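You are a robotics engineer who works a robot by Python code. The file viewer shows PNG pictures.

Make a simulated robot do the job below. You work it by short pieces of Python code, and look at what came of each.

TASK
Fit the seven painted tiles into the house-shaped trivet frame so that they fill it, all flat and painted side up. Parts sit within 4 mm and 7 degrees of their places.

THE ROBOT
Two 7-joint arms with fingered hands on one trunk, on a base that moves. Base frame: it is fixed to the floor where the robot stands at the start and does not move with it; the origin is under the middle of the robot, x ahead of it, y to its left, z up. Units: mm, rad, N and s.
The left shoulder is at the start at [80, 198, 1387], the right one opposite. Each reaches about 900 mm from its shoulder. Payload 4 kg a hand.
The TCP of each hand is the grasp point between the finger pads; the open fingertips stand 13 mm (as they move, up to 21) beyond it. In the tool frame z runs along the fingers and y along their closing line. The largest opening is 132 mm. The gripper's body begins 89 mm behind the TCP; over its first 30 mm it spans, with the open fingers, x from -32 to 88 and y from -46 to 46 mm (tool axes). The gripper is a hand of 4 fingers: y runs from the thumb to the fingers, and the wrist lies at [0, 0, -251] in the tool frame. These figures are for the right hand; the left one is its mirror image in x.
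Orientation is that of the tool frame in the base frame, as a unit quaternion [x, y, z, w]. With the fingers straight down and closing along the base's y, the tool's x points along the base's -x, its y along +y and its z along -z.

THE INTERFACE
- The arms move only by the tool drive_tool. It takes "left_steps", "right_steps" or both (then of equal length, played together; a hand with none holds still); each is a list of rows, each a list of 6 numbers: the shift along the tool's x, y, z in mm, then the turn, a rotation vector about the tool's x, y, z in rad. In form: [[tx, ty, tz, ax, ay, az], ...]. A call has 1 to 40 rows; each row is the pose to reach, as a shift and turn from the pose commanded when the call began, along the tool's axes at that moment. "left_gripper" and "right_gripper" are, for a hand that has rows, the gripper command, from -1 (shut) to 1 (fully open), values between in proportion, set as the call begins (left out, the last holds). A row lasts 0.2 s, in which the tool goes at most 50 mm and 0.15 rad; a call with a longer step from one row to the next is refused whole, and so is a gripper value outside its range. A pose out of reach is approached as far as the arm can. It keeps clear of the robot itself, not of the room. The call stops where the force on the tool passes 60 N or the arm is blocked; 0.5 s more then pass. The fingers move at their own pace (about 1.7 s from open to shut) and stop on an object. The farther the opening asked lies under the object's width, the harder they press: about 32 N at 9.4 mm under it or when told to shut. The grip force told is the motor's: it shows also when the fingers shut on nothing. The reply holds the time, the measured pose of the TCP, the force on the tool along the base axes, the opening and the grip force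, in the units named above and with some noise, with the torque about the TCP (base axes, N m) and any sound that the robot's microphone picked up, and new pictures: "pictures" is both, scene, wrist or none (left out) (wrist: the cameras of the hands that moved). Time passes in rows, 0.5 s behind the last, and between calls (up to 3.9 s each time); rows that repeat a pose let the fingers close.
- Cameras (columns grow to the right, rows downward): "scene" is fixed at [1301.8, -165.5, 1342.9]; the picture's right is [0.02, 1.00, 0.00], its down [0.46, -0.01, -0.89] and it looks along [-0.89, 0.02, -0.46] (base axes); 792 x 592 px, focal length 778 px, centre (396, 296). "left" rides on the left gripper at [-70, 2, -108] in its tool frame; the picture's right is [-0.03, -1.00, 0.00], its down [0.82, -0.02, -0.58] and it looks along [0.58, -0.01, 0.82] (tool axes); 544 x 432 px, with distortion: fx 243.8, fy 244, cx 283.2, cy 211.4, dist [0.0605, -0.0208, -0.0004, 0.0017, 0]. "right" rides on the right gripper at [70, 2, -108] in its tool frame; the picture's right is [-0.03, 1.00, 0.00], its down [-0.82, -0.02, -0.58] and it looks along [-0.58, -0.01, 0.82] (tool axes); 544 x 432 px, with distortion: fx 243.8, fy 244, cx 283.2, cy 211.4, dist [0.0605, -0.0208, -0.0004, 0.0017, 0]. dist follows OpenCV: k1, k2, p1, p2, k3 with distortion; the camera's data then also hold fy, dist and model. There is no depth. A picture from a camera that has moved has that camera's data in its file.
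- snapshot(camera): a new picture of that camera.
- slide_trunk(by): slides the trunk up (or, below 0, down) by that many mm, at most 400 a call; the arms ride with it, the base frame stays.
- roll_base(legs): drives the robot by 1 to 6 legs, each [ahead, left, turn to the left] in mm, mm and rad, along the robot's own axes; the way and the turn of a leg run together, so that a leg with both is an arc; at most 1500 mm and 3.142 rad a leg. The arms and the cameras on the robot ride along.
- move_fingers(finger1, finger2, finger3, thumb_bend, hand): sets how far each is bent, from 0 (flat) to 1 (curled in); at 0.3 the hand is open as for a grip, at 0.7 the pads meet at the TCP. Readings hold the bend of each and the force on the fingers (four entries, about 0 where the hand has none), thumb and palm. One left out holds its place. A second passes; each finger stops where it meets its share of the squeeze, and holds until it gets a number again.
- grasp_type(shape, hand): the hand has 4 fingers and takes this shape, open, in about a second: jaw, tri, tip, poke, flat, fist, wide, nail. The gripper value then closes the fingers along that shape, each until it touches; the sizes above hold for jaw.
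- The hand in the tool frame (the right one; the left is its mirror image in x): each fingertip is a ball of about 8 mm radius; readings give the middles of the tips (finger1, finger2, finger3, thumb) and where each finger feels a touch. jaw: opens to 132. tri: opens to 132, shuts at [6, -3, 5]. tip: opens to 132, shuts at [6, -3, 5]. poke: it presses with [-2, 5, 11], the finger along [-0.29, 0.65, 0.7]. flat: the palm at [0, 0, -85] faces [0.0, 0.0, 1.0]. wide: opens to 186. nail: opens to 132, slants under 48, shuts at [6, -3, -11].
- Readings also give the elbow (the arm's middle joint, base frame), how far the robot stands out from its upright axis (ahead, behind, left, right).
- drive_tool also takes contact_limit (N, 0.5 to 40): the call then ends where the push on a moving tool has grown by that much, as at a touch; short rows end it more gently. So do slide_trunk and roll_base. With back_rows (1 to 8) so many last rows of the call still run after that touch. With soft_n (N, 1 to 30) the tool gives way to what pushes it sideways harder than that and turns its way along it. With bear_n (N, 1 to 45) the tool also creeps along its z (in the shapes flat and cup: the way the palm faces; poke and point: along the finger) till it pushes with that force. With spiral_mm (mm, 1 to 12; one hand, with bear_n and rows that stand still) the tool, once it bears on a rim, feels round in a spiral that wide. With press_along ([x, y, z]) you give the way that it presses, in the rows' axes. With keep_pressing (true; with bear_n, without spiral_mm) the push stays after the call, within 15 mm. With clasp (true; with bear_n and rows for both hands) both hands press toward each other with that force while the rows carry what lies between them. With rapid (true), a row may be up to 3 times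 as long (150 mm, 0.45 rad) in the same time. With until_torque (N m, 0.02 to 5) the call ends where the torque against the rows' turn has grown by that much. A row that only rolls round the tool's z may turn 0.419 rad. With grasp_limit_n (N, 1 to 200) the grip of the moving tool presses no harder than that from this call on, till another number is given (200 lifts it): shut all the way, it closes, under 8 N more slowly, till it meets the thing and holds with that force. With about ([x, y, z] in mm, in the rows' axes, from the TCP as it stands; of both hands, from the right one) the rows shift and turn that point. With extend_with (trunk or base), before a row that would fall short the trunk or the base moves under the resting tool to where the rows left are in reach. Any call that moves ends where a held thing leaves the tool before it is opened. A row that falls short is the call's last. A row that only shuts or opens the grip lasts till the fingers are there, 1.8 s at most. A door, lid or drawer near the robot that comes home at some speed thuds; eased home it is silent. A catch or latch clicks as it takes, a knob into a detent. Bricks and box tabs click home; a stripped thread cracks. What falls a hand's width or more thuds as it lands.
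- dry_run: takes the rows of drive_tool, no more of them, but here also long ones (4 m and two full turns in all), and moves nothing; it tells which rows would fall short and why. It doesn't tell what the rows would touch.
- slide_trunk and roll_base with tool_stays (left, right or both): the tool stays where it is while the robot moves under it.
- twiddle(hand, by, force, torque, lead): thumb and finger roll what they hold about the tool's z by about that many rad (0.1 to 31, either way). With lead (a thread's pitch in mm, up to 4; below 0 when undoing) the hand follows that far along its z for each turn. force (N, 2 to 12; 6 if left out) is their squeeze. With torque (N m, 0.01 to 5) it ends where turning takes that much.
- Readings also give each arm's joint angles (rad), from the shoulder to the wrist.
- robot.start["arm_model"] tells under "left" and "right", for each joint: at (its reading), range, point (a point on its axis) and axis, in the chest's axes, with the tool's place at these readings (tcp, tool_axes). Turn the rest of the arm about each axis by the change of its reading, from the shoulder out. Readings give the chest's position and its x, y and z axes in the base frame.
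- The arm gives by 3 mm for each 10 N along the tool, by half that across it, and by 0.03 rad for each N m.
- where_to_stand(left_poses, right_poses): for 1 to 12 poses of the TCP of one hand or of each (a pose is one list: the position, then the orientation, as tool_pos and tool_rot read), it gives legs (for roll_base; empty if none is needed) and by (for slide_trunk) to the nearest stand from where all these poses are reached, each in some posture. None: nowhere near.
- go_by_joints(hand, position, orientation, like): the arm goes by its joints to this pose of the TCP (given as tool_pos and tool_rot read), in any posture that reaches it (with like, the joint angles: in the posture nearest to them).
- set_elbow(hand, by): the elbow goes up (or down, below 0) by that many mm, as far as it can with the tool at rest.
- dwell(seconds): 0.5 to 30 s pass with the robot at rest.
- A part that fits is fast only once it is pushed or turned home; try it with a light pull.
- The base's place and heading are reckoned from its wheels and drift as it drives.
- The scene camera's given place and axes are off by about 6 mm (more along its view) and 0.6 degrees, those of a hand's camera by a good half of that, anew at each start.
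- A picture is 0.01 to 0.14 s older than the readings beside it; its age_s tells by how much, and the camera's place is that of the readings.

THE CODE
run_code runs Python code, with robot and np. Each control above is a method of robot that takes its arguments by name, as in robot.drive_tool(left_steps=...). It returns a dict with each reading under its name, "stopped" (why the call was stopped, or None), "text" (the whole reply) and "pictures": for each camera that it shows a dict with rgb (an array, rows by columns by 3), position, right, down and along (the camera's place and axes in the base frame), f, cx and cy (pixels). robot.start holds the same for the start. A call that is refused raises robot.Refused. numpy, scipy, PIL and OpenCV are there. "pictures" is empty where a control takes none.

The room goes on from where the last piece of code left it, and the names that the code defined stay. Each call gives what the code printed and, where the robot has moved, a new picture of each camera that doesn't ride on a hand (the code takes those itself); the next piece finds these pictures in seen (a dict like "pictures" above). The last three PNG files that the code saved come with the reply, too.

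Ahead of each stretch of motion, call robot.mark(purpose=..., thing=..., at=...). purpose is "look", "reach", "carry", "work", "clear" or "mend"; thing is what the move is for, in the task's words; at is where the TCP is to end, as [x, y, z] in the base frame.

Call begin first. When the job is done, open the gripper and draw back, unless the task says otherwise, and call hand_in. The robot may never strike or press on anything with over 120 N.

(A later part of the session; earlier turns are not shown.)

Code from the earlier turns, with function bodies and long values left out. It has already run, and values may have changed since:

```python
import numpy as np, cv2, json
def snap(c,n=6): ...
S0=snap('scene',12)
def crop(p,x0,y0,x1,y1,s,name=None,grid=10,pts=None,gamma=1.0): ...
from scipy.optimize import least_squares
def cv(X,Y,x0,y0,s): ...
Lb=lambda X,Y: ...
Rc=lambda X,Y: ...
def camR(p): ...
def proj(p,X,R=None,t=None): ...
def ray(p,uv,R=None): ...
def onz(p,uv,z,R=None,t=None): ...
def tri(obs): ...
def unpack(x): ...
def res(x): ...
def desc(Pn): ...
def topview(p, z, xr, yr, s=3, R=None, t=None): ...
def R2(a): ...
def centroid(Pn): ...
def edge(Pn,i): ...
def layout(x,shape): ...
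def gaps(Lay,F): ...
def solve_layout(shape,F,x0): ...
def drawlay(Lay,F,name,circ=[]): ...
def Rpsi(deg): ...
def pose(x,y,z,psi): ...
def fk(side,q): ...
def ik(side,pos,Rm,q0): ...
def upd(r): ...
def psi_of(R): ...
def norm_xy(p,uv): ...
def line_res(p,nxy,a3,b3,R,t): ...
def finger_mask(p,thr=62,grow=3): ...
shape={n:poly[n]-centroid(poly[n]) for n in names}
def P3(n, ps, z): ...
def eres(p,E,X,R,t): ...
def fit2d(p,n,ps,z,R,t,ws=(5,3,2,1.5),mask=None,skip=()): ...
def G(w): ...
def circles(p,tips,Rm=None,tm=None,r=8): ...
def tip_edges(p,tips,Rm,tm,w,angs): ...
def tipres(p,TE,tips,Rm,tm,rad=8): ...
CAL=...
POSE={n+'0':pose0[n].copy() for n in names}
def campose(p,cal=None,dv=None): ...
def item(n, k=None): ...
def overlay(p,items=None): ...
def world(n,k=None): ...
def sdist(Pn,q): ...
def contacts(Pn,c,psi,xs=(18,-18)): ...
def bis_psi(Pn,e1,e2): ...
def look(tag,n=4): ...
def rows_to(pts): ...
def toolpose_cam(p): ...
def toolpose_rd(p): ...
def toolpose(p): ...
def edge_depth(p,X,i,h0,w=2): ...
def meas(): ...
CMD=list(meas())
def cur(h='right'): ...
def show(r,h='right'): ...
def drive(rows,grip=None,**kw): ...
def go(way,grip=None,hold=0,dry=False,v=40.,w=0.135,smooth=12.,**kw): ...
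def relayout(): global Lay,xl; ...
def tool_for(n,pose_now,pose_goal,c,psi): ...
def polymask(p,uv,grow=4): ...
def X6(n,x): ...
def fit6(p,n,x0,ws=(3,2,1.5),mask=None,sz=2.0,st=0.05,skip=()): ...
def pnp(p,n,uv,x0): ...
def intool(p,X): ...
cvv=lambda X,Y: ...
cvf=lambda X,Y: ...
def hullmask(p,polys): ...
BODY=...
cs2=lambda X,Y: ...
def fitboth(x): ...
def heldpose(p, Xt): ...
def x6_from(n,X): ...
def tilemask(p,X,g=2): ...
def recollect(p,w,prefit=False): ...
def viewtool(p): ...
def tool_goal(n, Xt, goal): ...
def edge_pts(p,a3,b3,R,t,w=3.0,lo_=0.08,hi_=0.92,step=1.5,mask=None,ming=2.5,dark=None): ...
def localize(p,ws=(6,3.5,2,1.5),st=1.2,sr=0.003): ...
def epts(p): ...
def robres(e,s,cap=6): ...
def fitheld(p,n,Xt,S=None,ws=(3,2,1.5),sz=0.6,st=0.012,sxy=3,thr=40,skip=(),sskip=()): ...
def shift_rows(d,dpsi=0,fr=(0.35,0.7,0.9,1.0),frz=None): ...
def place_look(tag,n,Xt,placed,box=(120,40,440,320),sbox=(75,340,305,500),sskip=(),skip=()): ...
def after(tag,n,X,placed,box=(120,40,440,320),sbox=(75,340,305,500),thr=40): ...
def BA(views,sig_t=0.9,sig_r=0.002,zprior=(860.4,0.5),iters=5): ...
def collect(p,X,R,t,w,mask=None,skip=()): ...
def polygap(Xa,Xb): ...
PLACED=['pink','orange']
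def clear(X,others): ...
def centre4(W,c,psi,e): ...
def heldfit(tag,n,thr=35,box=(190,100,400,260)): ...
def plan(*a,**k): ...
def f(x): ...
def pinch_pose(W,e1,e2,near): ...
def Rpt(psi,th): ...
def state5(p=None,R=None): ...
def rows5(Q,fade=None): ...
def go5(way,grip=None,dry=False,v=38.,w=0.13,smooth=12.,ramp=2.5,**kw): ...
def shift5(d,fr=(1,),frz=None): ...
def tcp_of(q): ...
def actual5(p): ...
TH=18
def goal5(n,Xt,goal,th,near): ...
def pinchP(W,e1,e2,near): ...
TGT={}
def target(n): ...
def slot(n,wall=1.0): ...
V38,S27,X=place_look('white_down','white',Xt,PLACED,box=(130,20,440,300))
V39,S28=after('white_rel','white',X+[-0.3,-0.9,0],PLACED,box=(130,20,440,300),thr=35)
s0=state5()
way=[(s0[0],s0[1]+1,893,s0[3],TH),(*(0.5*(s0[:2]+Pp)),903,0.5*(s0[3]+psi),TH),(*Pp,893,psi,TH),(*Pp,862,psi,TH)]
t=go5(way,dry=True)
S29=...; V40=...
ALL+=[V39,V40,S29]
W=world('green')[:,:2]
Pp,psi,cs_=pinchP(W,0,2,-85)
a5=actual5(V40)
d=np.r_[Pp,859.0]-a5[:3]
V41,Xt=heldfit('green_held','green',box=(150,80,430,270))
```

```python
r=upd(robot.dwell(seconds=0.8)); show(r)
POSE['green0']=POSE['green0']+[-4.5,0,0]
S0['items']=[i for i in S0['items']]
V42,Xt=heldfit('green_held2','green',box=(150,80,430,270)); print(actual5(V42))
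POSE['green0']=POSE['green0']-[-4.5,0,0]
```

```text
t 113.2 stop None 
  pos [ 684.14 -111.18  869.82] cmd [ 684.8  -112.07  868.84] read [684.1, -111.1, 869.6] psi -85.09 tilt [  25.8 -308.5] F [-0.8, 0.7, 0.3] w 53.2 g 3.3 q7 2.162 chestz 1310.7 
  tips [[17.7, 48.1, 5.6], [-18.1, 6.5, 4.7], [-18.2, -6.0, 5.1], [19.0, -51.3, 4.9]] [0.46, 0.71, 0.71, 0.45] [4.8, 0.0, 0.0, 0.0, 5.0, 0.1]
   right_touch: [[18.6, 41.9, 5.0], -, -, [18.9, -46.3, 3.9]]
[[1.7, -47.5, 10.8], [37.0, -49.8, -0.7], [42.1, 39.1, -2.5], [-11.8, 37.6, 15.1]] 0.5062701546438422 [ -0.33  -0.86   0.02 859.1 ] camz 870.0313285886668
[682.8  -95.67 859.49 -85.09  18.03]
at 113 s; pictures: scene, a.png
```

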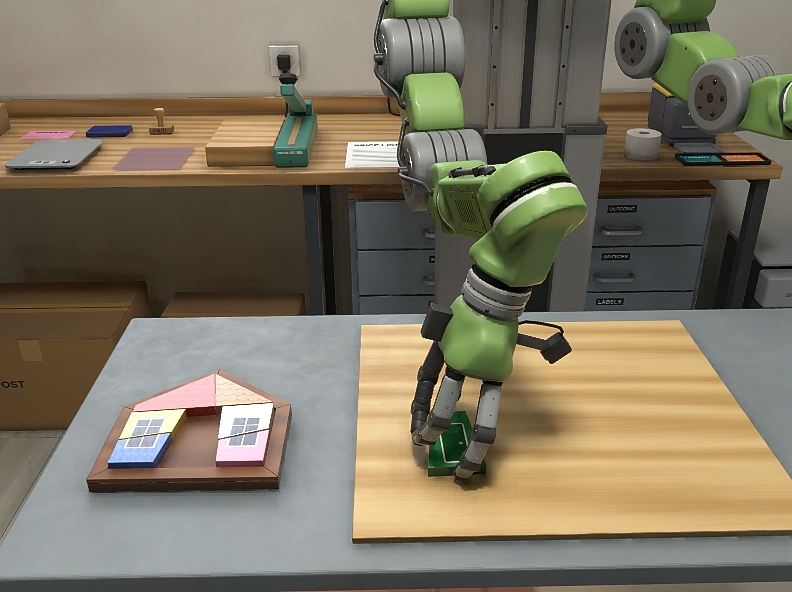

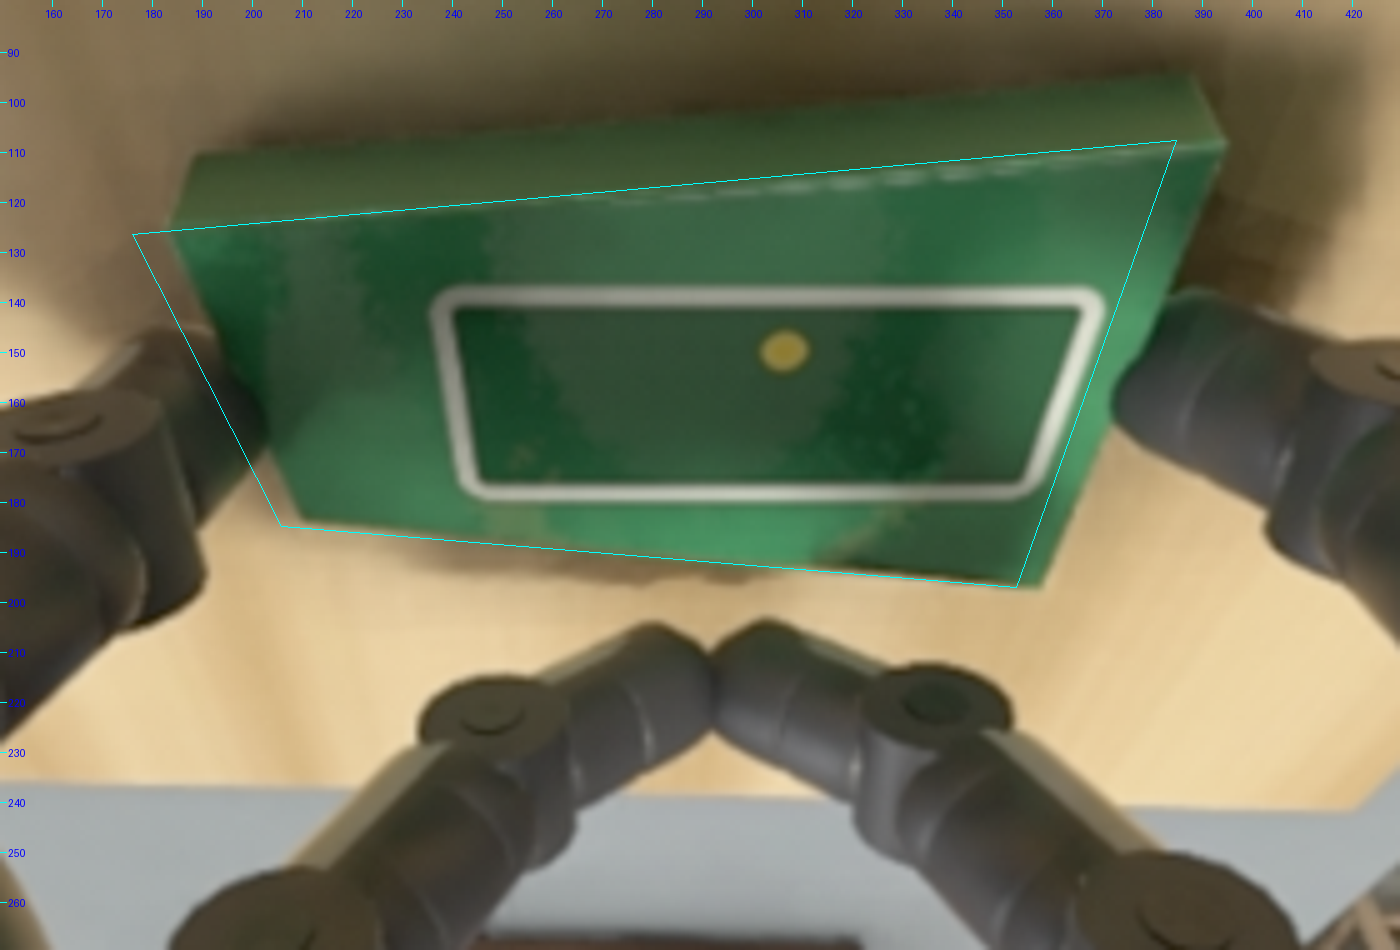

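```python
cg_=lambda X,Y:cv(X,Y,150,80,5)
uv=np.array([cg_(300,517),cg_(167,226),cg_(1229,143),cg_(1040,588)]); R,t=campose(V42)
x=least_squares(lambda x:(proj(V42,P3('green',x[:3],x[3]),R,t)-uv).ravel(),np.r_[POSE['green0'],860]).x
for w in (2,1.5):
    E=collect(V42,P3('green',x[:3],x[3]),R,t,w,finger_mask(V42,30,2))
    x=least_squares(lambda x:np.concatenate([robres(eres(V42,[e_],P3('green',x[:3],x[3]),R,t),0.35) for e_ in E]+[[(x[3]-CAL['zt'])/1.0]]),x,x_scale=[1,1,.03,1]).x
Xw=P3('green',x[:3],x[3]); Xt=intool(V42,Xw); print(x,Xt,actual5(V42),centroid(Xw[:,:2]))
crop(V42,150,80,430,270,5,'a.png',pts=[proj(V42,Xw,R,t)],gamma=0.7)
```

```text
[681.33 -95.23   0.   860.13] [[  3.11 -44.5    9.2 ]
 [ 38.45 -46.09  -2.3 ]
 [ 42.1   42.84  -3.56]
 [-11.74  40.39  13.97]] [682.8  -95.67 859.49 -85.09  18.03] [683.99 -95.41]
at 113 s; pictures: a.png
```

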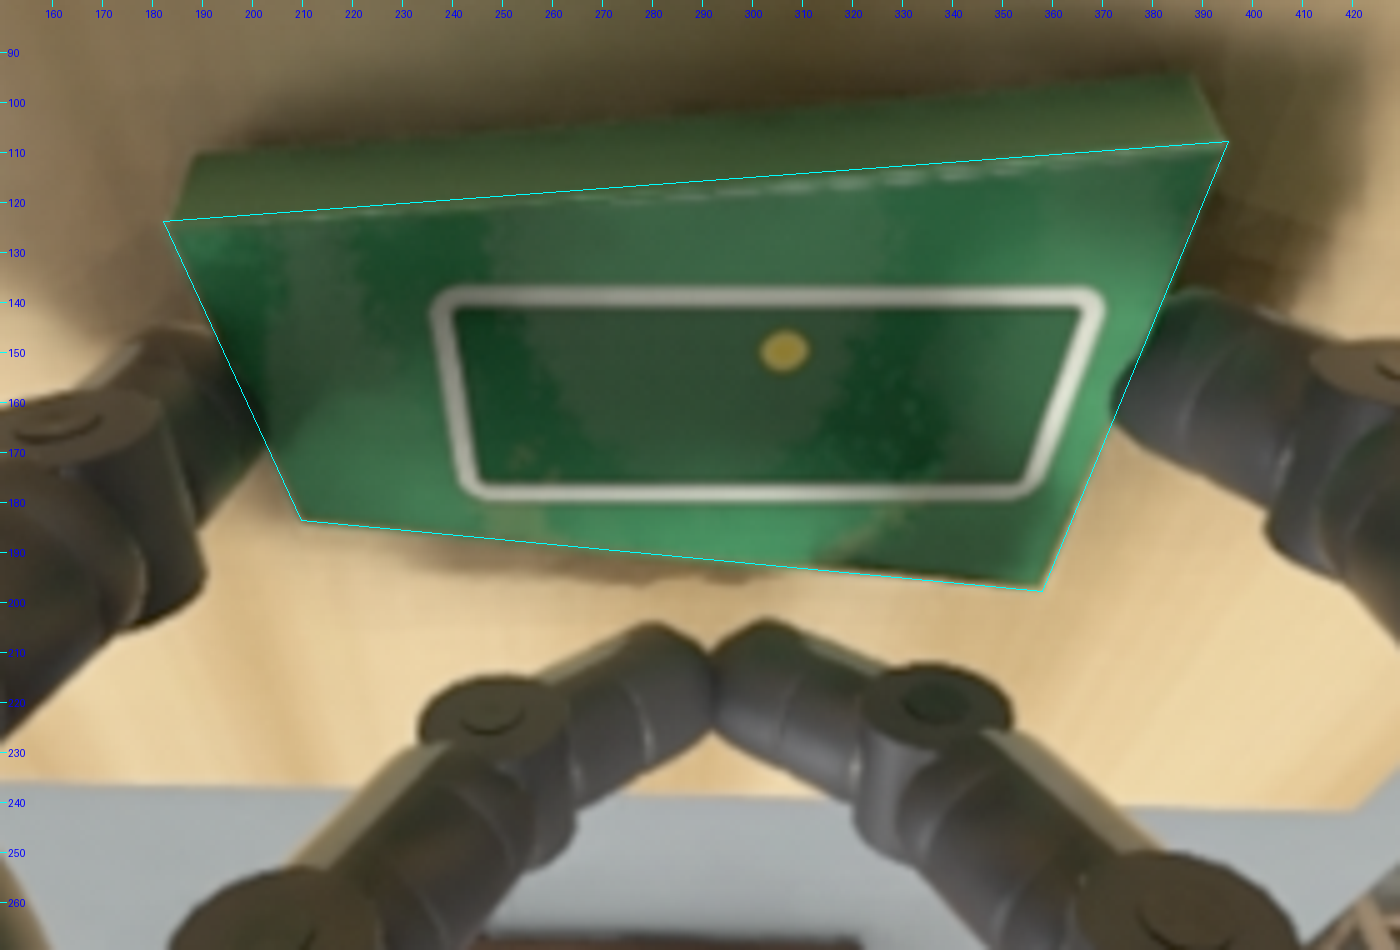

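```python
Tg=P3('green',target('green'),0)[:,:2]
ax=(Tg[2]-Tg[1])/np.linalg.norm(Tg[2]-Tg[1])+(Tg[3]-Tg[0])/np.linalg.norm(Tg[3]-Tg[0]); ax/=np.linalg.norm(ax); print(ax)
FINAL=target('green').copy(); TGT['green']=FINAL+np.r_[25*ax,0]
Pg,pg=goal5('green',Xt,target('green'),TH,-87); print(Pg,pg,clear(P3('green',target('green'),0),[]))
s0=state5(); ch=Pg
way=[(s0[0],s0[1],884,s0[3],TH),(*(0.5*(s0[:2]+ch)),896,0.5*(s0[3]+pg),TH),(*ch,892,pg,TH),(*ch,880,pg,TH)]
t=go5(way,dry=True,v=34)
if 'every row' in t:
    robot.mark(purpose='carry',thing='green door tile',at=tcp_of((*Pg,868.5,pg,TH)))
    r=go5(way,v=34,grasp_limit_n=2.5)
    V43,S30,X=place_look('green_over','green',Xt,PLACED,box=(120,20,450,300)); print(actual5(V43))
```

```text
[ 1.   -0.02]
[ 699.05 -358.1 ] -87.12553070883007 {'wall4': [-23.7, -23.0], 'pink': 4.3, 'blue': 4.2, 'yellow': 3.8, 'white': 3.5}
12 every row is in reach
right fingertips at the last pose, as now bent (base frame): [[746.0, -356.0, 880.0], [707.0, -393.0, 891.0], [694.0, -393.0, 891.0], [647.0, -361.0, 880.0]]
t 116.0 stop None 
  pos [ 699.12 -373.61  888.75] cmd [ 699.83 -373.66  890.32] read [698.9, -373.5, 888.9] psi -87.23 tilt [  10.9 -310.5] F [0.2, -0.3, -1.5] w 52.2 g 1.7 q7 1.929 chestz 1310.5 
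  tips [[17.7, 48.1, 5.6], [-18.1, 6.5, 4.7], [-18.2, -6.0, 5.1], [19.0, -51.3, 4.9]] [0.46, 0.7, 0.71, 0.46] [4.1, 0.1, 0.0, 0.1, 4.1, 0.0]
   right_touch: [[19.0, 42.2, 4.6], -, -, [18.6, -45.9, 4.8]]
dv [1.24 1.95 0.71] [-0.43 -0.14  0.22] tool [ 698.68 -373.75  888.98] psi -87.19
  res {'fin': {}, 'fout': {0: 0.21, 1: -0.07, 4: -0.32}, 'pink': {1: -0.01, 3: 0.15}, 'orange': {0: 0.28, 1: 0.57, 2: 0.04}, 'red': {0: -0.08, 1: 0.3, 2: -0.05, 3: -0.13}, 'blue': {0: 0.21, 2: -0.21}, 'yellow': {1: -0.35, 2: -0.11, 3: 0.04}, 'white': {0: 0.16, 1: 0.13, 3: 0.86}}
held res {0: 0.08, 1: 0.03, 2: 0.1, 3: -0.01} {0: -0.24, 1: 0.53, 2: 0.26, 3: 0.13}
X [[654.2, -376.4, 879.2], [650.5, -339.4, 880.0], [739.0, -330.4, 879.5], [739.9, -387.1, 878.4]] 
in tool [[2.6, -44.5, 9.7], [37.7, -46.4, -2.5], [42.1, 42.5, -4.0], [-11.4, 40.5, 14.6]] 
target-X [[1.2, 0.7], [1.4, 0.7], [1.5, 0.0], [1.1, 0.0]] {'wall4': [-22.6, -21.5], 'pink': 4.4, 'blue': 3.5, 'yellow': 3.0, 'white': 3.9}
[ 697.85 -358.2   878.66  -87.19   18.02]
at 116 s; pictures: scene, a.png, c.png
```

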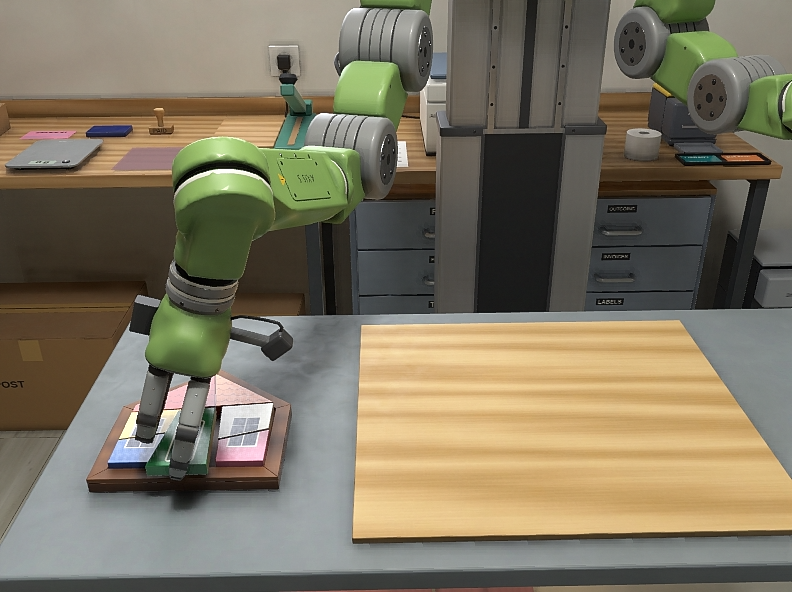

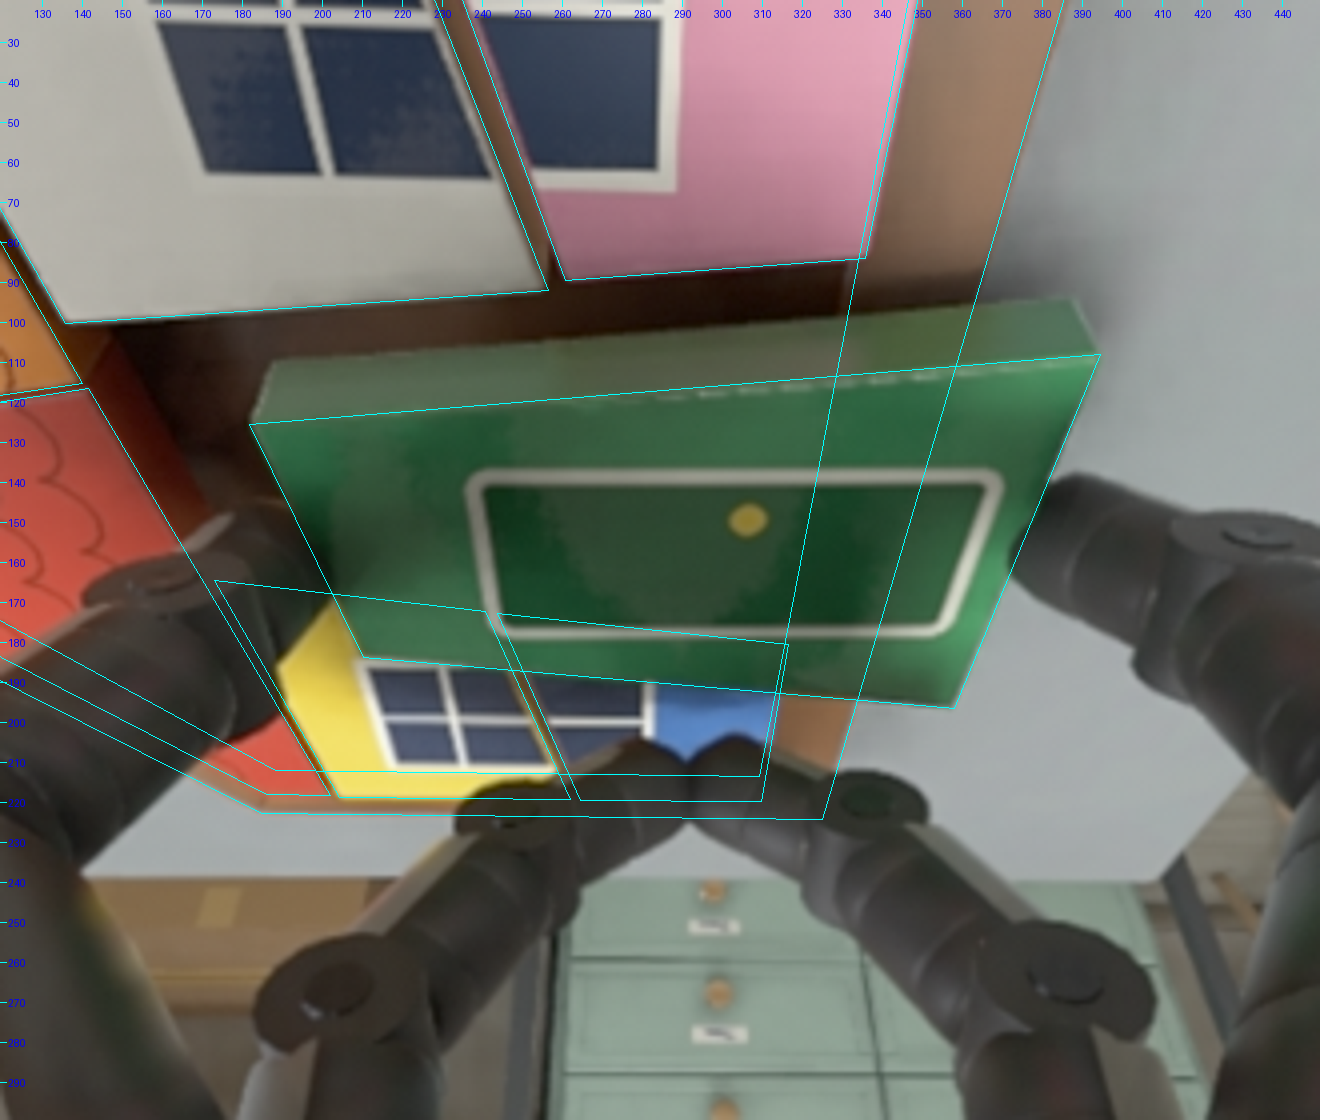

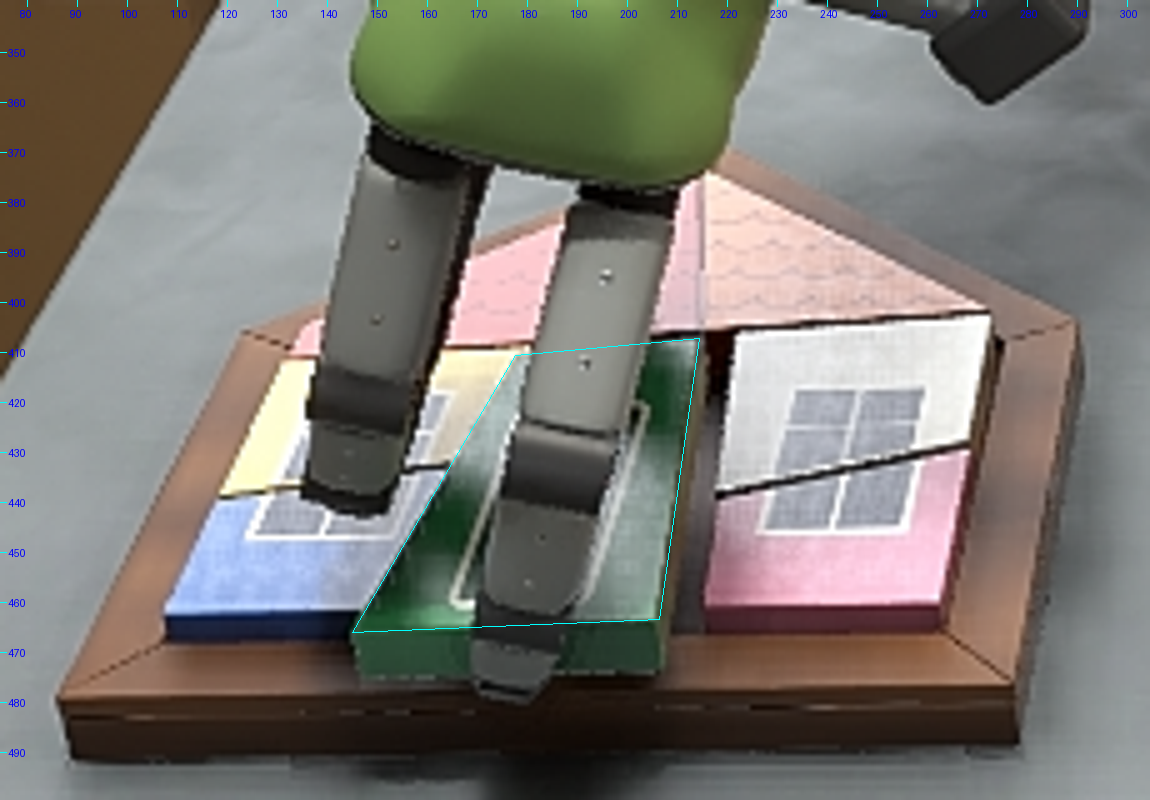

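```python
print(state5(), ax, FINAL, TGT['green'])
print(np.round(X,1))
```

```text
[ 699.05 -358.1   880.    -87.13   18.  ] [ 1.   -0.02] [ 672.6  -357.14   -0.03] [ 697.6  -357.61   -0.03]
[[ 654.2 -376.4  879.2]
 [ 650.5 -339.4  880. ]
 [ 739.  -330.4  879.5]
 [ 739.9 -387.1  878.4]]
at 116 s; pictures: none, as the robot has not moved
```

```python
Xt=intool(V43,X)
q=state5()+np.array([1.0,0.3,-9.5,0,0])
robot.mark(purpose='carry',thing='green door tile',at=[float(a) for a in tcp_of(q)])
r=drive(shift5([1.0,0.3,-9.5],fr=(0.5,0.9,1,1),frz=(0.3,0.65,0.9,1)),contact_limit=2)
V44,S44,X=place_look('V44','green',Xt,PLACED,box=(100,20,460,340))
print(actual5(V44))
```

```text
t 117.0 stop None 
  pos [ 700.55 -374.18  880.05] cmd [ 700.83 -373.36  880.82] read [699.4, -374.9, 880.5] psi -87.19 tilt [  12.7 -312. ] F [0.7, -0.5, -1.6] w 52.2 g 2.2 q7 1.962 chestz 1310.5 
  tips [[17.7, 48.1, 5.6], [-18.1, 6.5, 4.7], [-18.2, -6.0, 5.1], [19.0, -51.3, 4.9]] [0.46, 0.7, 0.71, 0.46] [4.1, 0.0, 0.0, 0.0, 4.0, 0.0]
   right_touch: [[18.9, 42.0, 5.4], -, -, [19.3, -46.0, 3.8]]
dv [-0.05  2.53  1.45] [-0.4   0.24 -0.36] tool [ 700.15 -373.93  879.69] psi -87.11
  res {'fin': {}, 'fout': {0: 0.07, 1: -0.01, 4: -0.2}, 'pink': {1: -0.01, 3: 0.18}, 'orange': {0: 0.1, 1: 0.49, 2: 0.04}, 'red': {0: -0.11, 1: 0.13, 2: -0.1, 3: -0.14}, 'blue': {0: 0.54, 1: -0.43, 2: -0.03}, 'yellow': {1: -0.21, 2: 0.05, 3: 0.08}, 'white': {1: 0.35, 3: 0.82}}
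held res {0: -0.03, 1: -0.12, 2: -0.01, 3: -0.03} {0: -0.36, 1: 0.8, 2: 0.16, 3: -0.62}
X [[655.4, -376.0, 870.1], [651.9, -339.0, 870.7], [740.6, -330.6, 870.2], [741.0, -387.2, 869.4]] 
in tool [[3.2, -44.7, 9.2], [38.4, -46.3, -2.9], [42.1, 42.6, -4.1], [-11.5, 40.2, 14.3]] 
target-X [[-0.0, 0.2], [-0.0, 0.2], [-0.0, 0.2], [-0.0, 0.2]] {'wall4': [-23.7, -23.1], 'pink': 4.5, 'blue': 4.0, 'yellow': 3.6, 'white': 3.8}
[ 699.31 -358.42  869.32  -87.11   18.19]
at 117 s; pictures: scene, a.png, c.png
```

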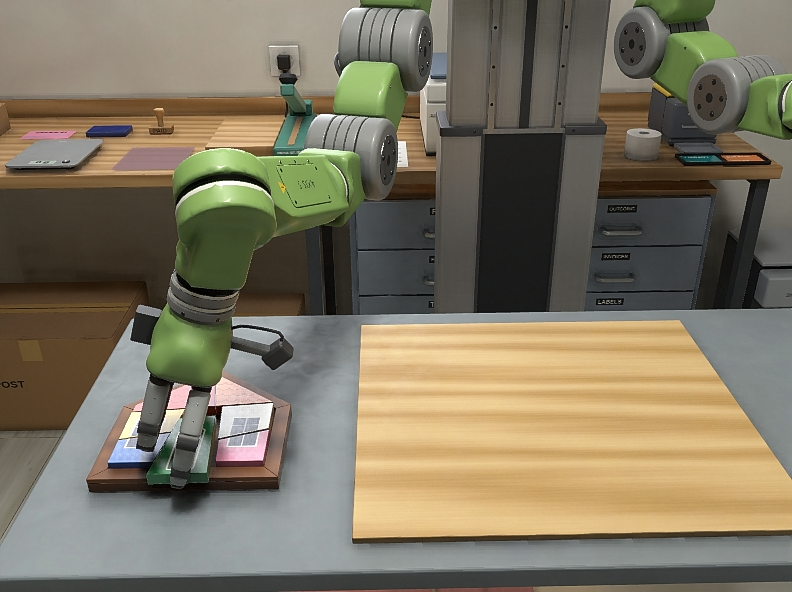

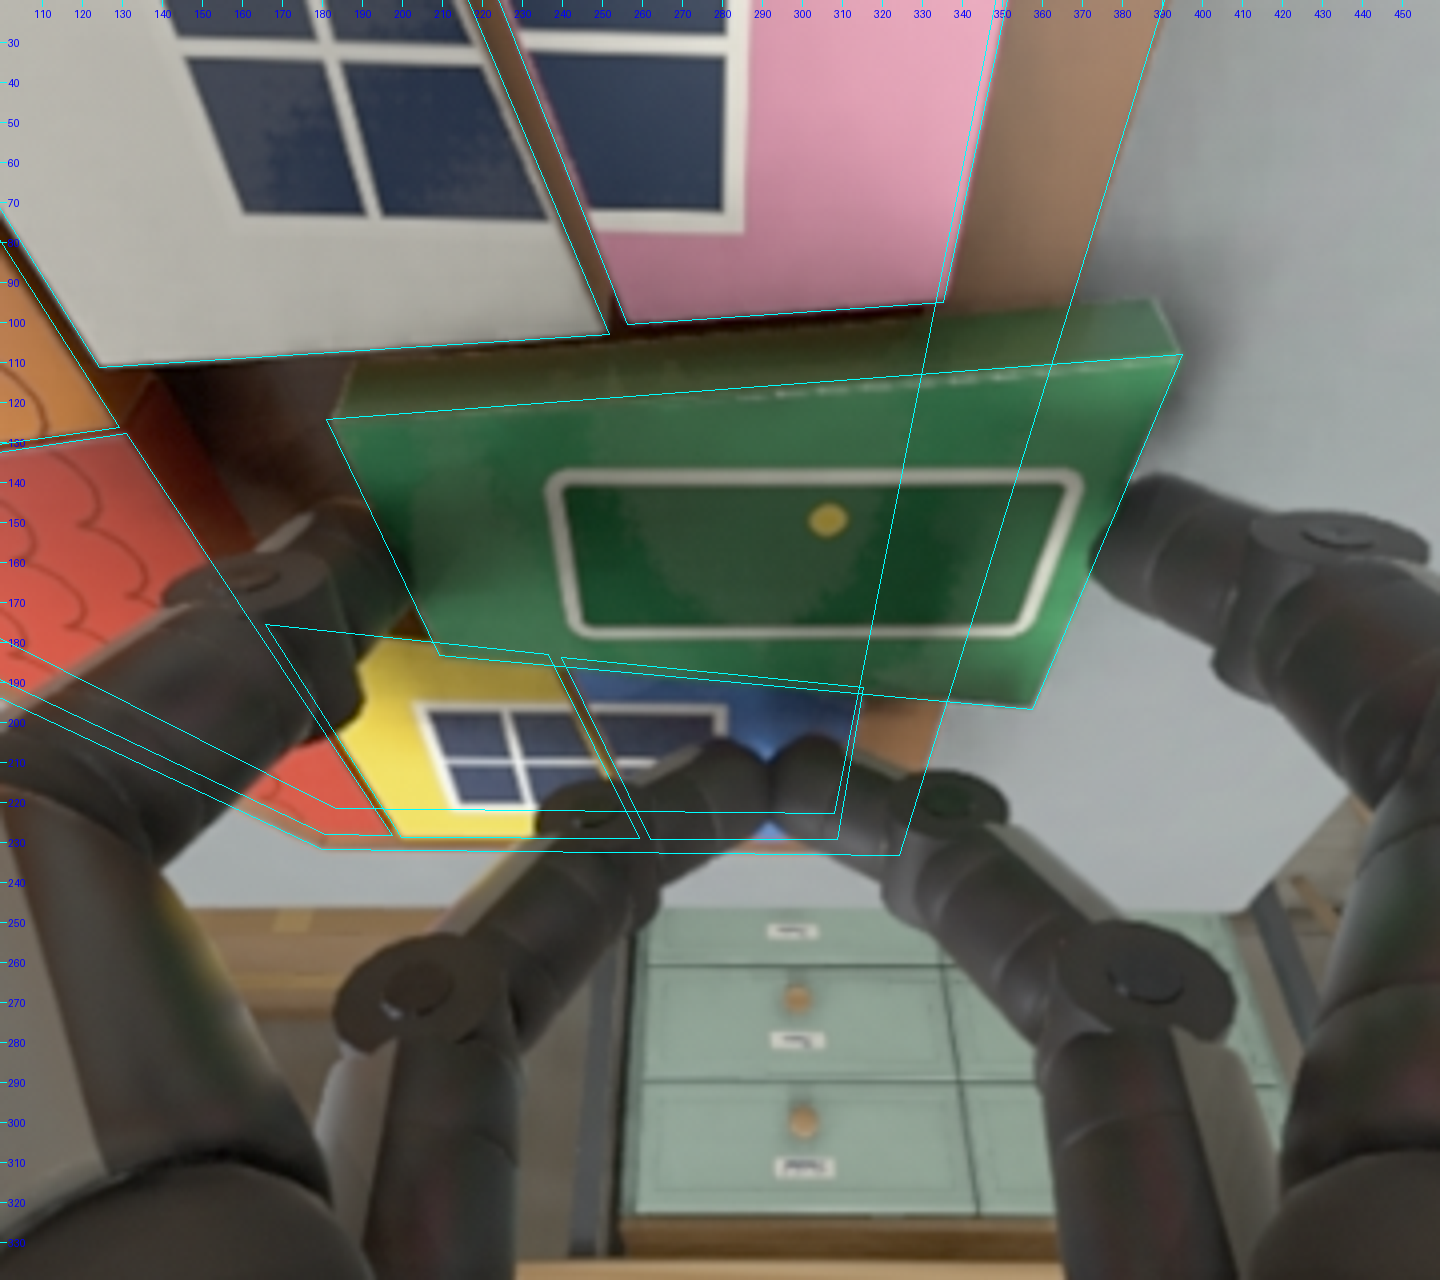

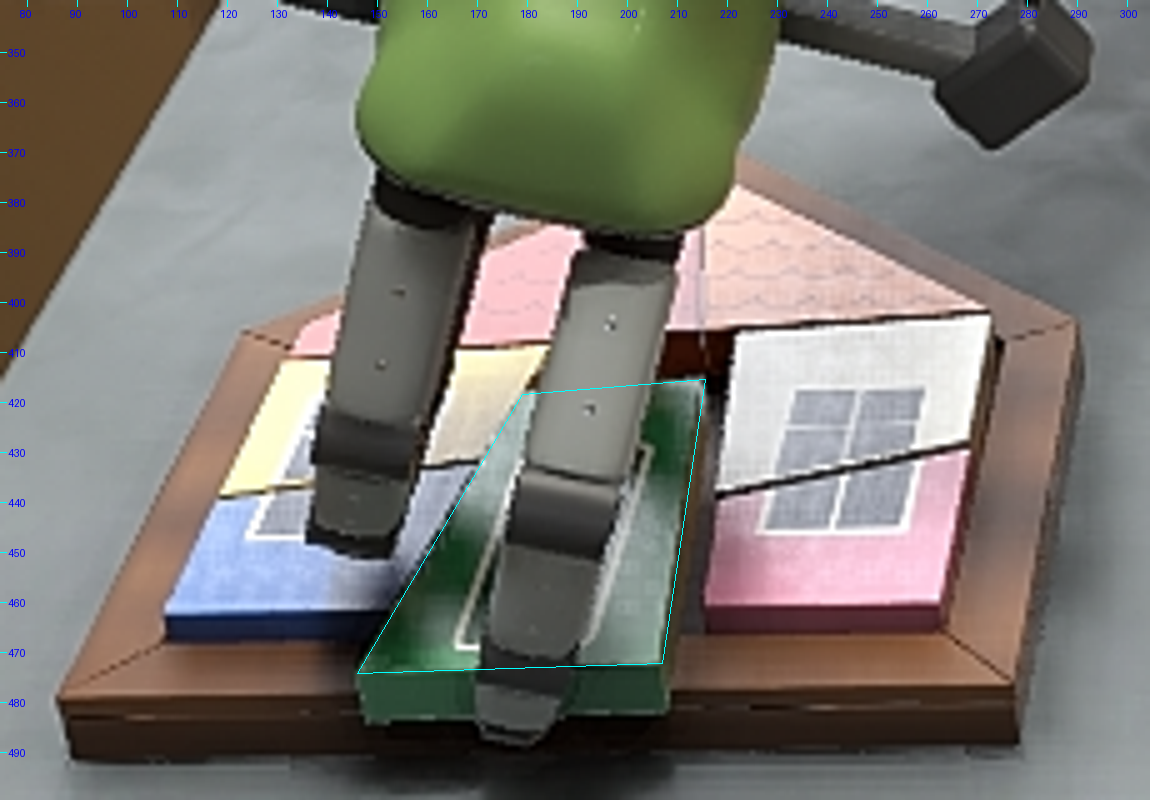

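```python
r=drive(shift5([0,0.1,-1.0],fr=(1,1,1,1)),grip=G(97))
V45=look('V45'); V45['items']=[item('fin'),item('fout')]+[item(m,m+'1') for m in PLACED]
V45['mask']=finger_mask(V45,45,4)|BODY|tilemask(V45,X-[0,0,3],5); localize(V45)
print(actual5(V45))
S45=snap('scene',4); S45['tag']='V45'
Xg=X.copy(); Xg[:2,2]=864.5; Xg[2:,2]=869.9
Xt45=intool(V45,Xg)
X45=fitheld(V45,'green',Xt45,S45)
print(X45.round(1), (P3('green',target('green'),0)-X45)[:,:2].round(1), clear(X45,[]))
crop(V45,100,20,460,340,4,'a.png',pts=overlay(V45)+[proj(V45,X45,*campose(V45))],gamma=0.7)
crop(S45,75,340,305,500,5,'c.png',pts=[proj(S45,X45,*campose(S45))])
```

```text
t 119.2 stop None 
  pos [ 702.04 -372.77  879.74] cmd [ 700.83 -373.26  879.82] read [701.4, -373.2, 879.8] psi -87.21 tilt [  12.8 -311.8] F [3.4, 0.2, -0.4] w 102.9 g 0.0 q7 1.967 chestz 1310.5 
  tips [[18.3, 56.8, 5.5], [-17.8, 55.6, 4.4], [-17.8, -56.2, 4.5], [19.2, -67.9, 4.8]] [0.4, 0.41, 0.41, 0.36] [0.1, 0.0, 0.0, 0.0, 3.5, 0.0]
   right_touch: [-, -, -, [23.7, -75.2, 6.7]]
dv [-0.45  1.07  0.4 ] [-0.09 -0.8  -0.16] tool [ 701.47 -373.47  879.54] psi -87.22
  res {'fin': {}, 'fout': {0: 0.15, 1: 0.06, 4: 0.03}, 'pink': {1: 0.13, 3: 0.09}, 'orange': {1: 0.31, 2: 0.0}, 'red': {0: -0.21, 1: 1.41, 3: -0.4}, 'blue': {0: 0.14, 1: -0.27, 2: 0.05}, 'yellow': {0: -0.03, 1: -0.45, 2: -0.06, 3: 0.22}, 'white': {1: 0.71, 3: 0.87}}
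[ 700.68 -357.95  869.17  -87.22   18.2 ]
held res {0: 0.0, 1: 0.01, 2: -0.09, 3: 0.01} {0: -0.29, 1: 0.25, 2: 0.07, 3: 0.08}
[[ 655.1 -376.4  864.7]
 [ 652.  -339.3  864.5]
 [ 740.5 -331.8  870.2]
 [ 740.4 -388.5  870.2]] [[ 0.3  0.6]
 [-0.1  0.6]
 [ 0.   1.4]
 [ 0.5  1.4]] {'wall4': [-23.1, -23.0], 'pink': 5.5, 'blue': 3.0, 'yellow': 3.1, 'white': 4.1}
at 121 s; pictures: scene, a.png, c.png
```

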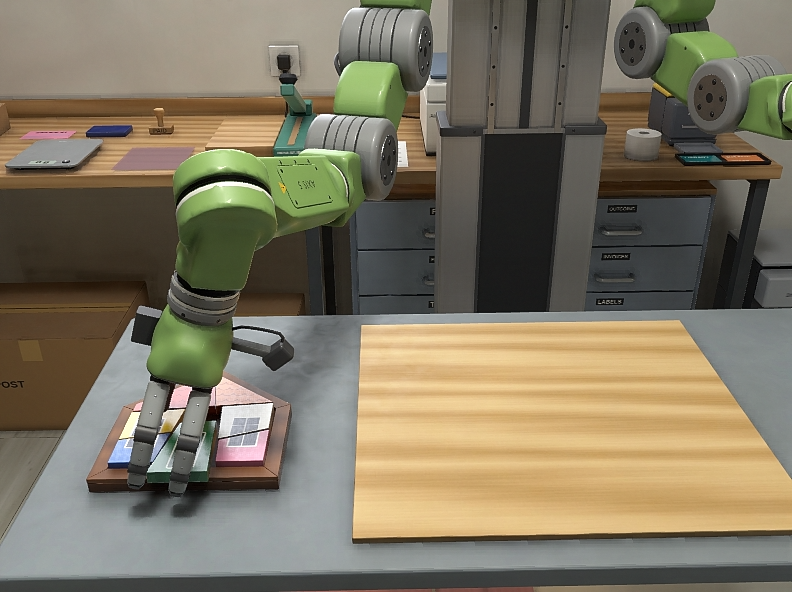

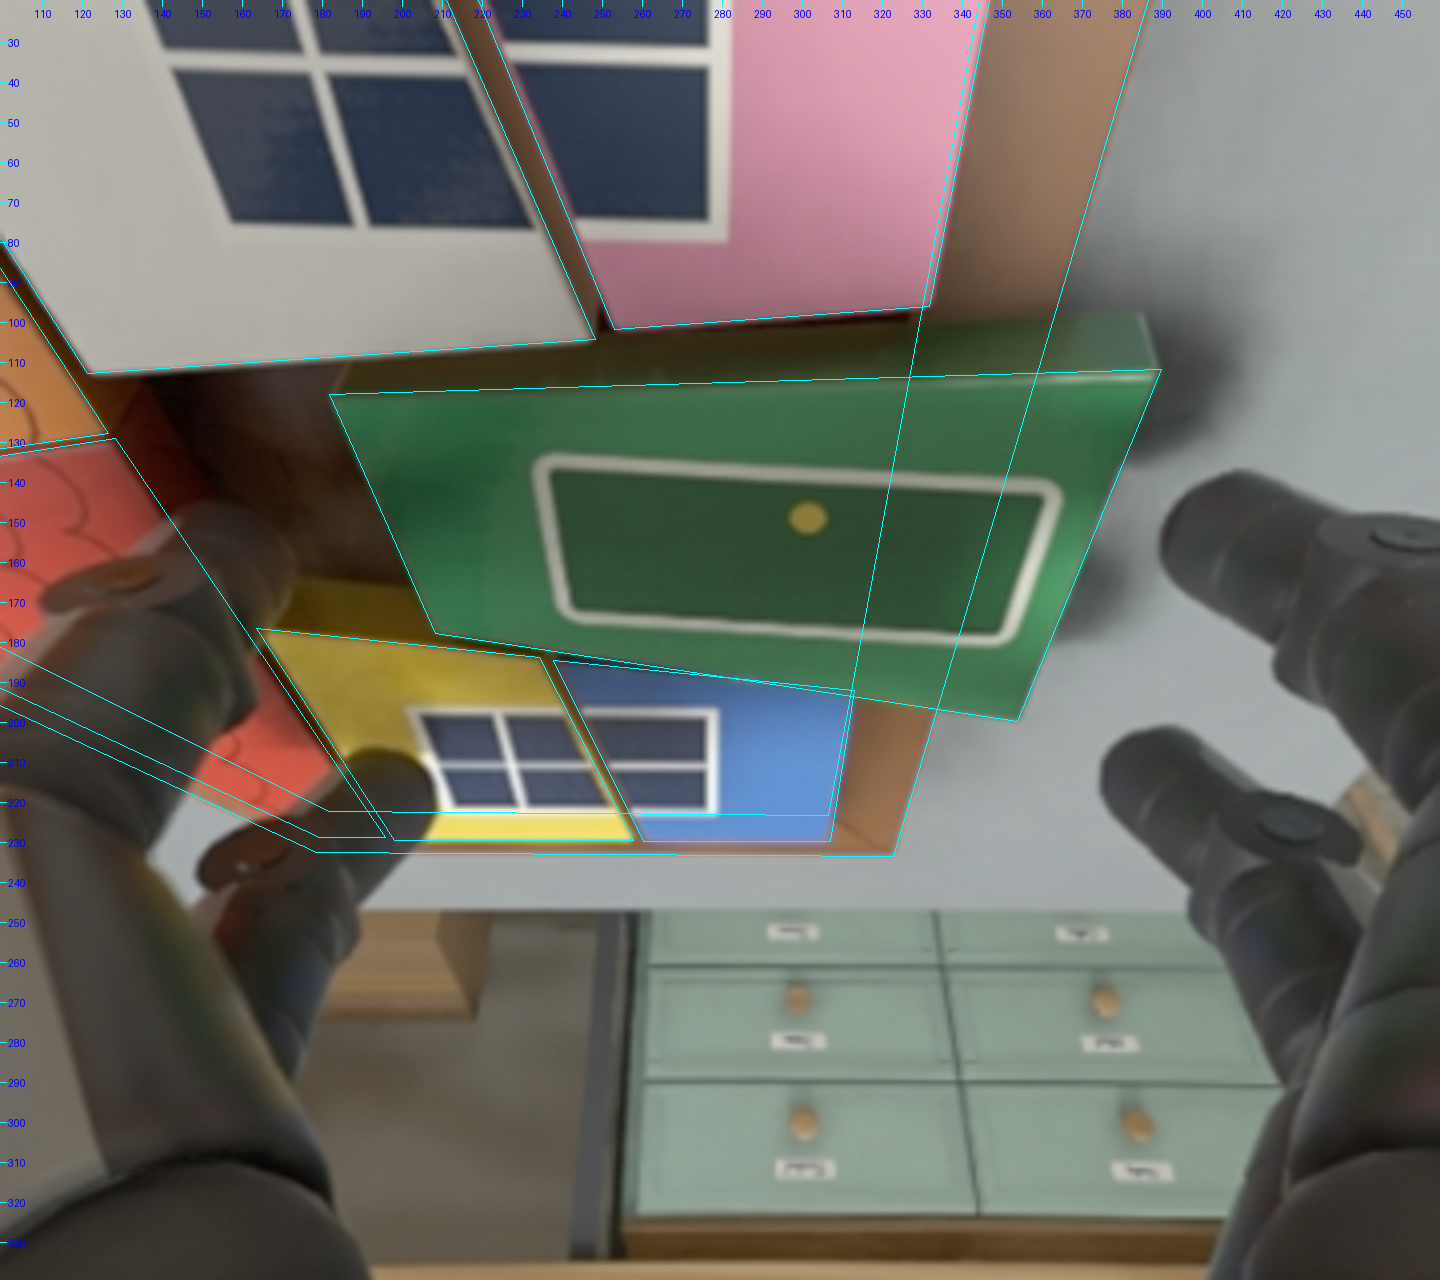

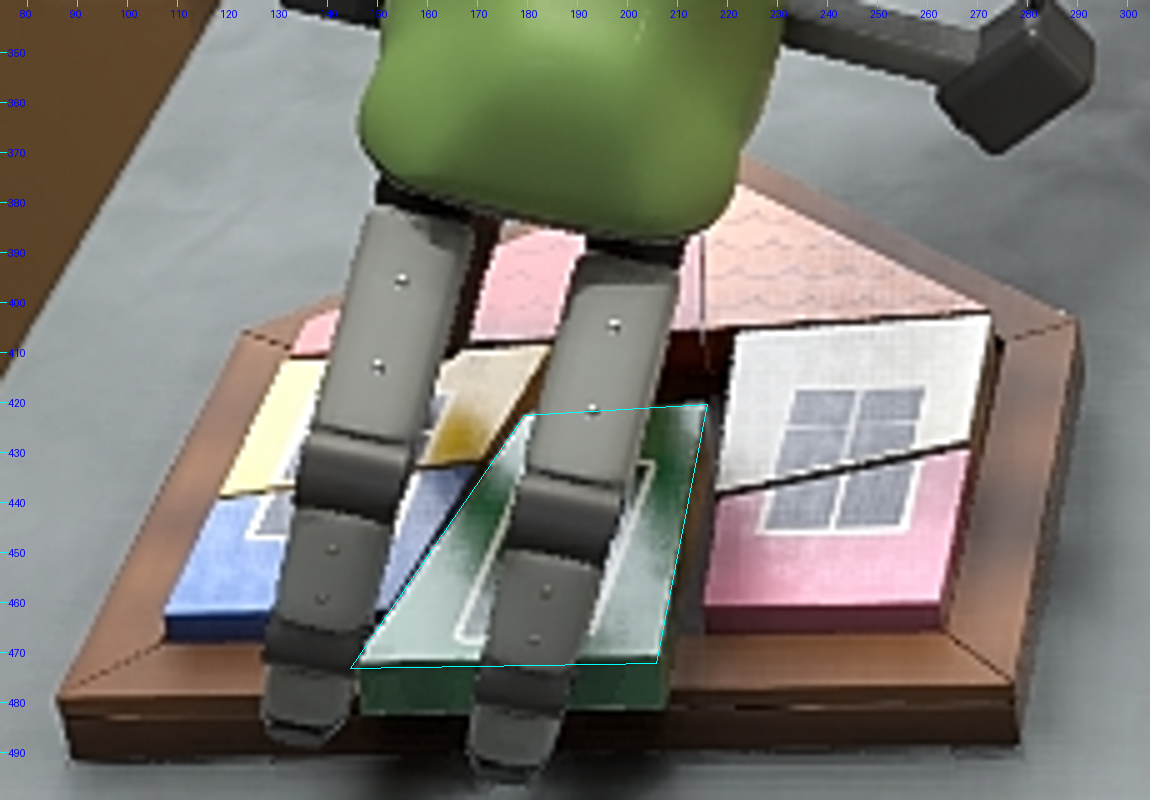

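```python
rr=robot.snapshot(camera='right'); print(rr['text'][:1500])
V46=look('V46'); V46['items']=[item('fin'),item('fout')]+[item(m,m+'1') for m in PLACED]
V46['mask']=finger_mask(V46,45,4)|BODY|tilemask(V46,X45,5); localize(V46)
print(actual5(V46))
crop(V46,0,40,300,300,4,'a.png',pts=overlay(V46),gamma=0.7)
crop(V44,0,40,300,300,4,'b.png',pts=overlay(V44),gamma=0.7)
```

```text
taken
dv [-0.54  1.25  0.66] [ 0.02 -0.84 -0.16] tool [ 701.49 -373.56  879.47] psi -87.20
  res {'fin': {}, 'fout': {0: 0.13, 1: 0.05, 4: -0.03}, 'pink': {1: 0.15, 3: 0.09}, 'orange': {1: 0.3, 2: -0.01}, 'red': {0: -0.22, 1: 1.41, 3: -0.41}, 'blue': {0: 0.17, 1: -0.22, 2: 0.06}, 'yellow': {0: -0.08, 1: -0.43, 2: -0.06, 3: 0.23}, 'white': {1: 0.7, 3: 0.86}}
[ 700.7  -358.04  869.1   -87.2    18.21]
at 121 s; pictures: a.png, b.png
```

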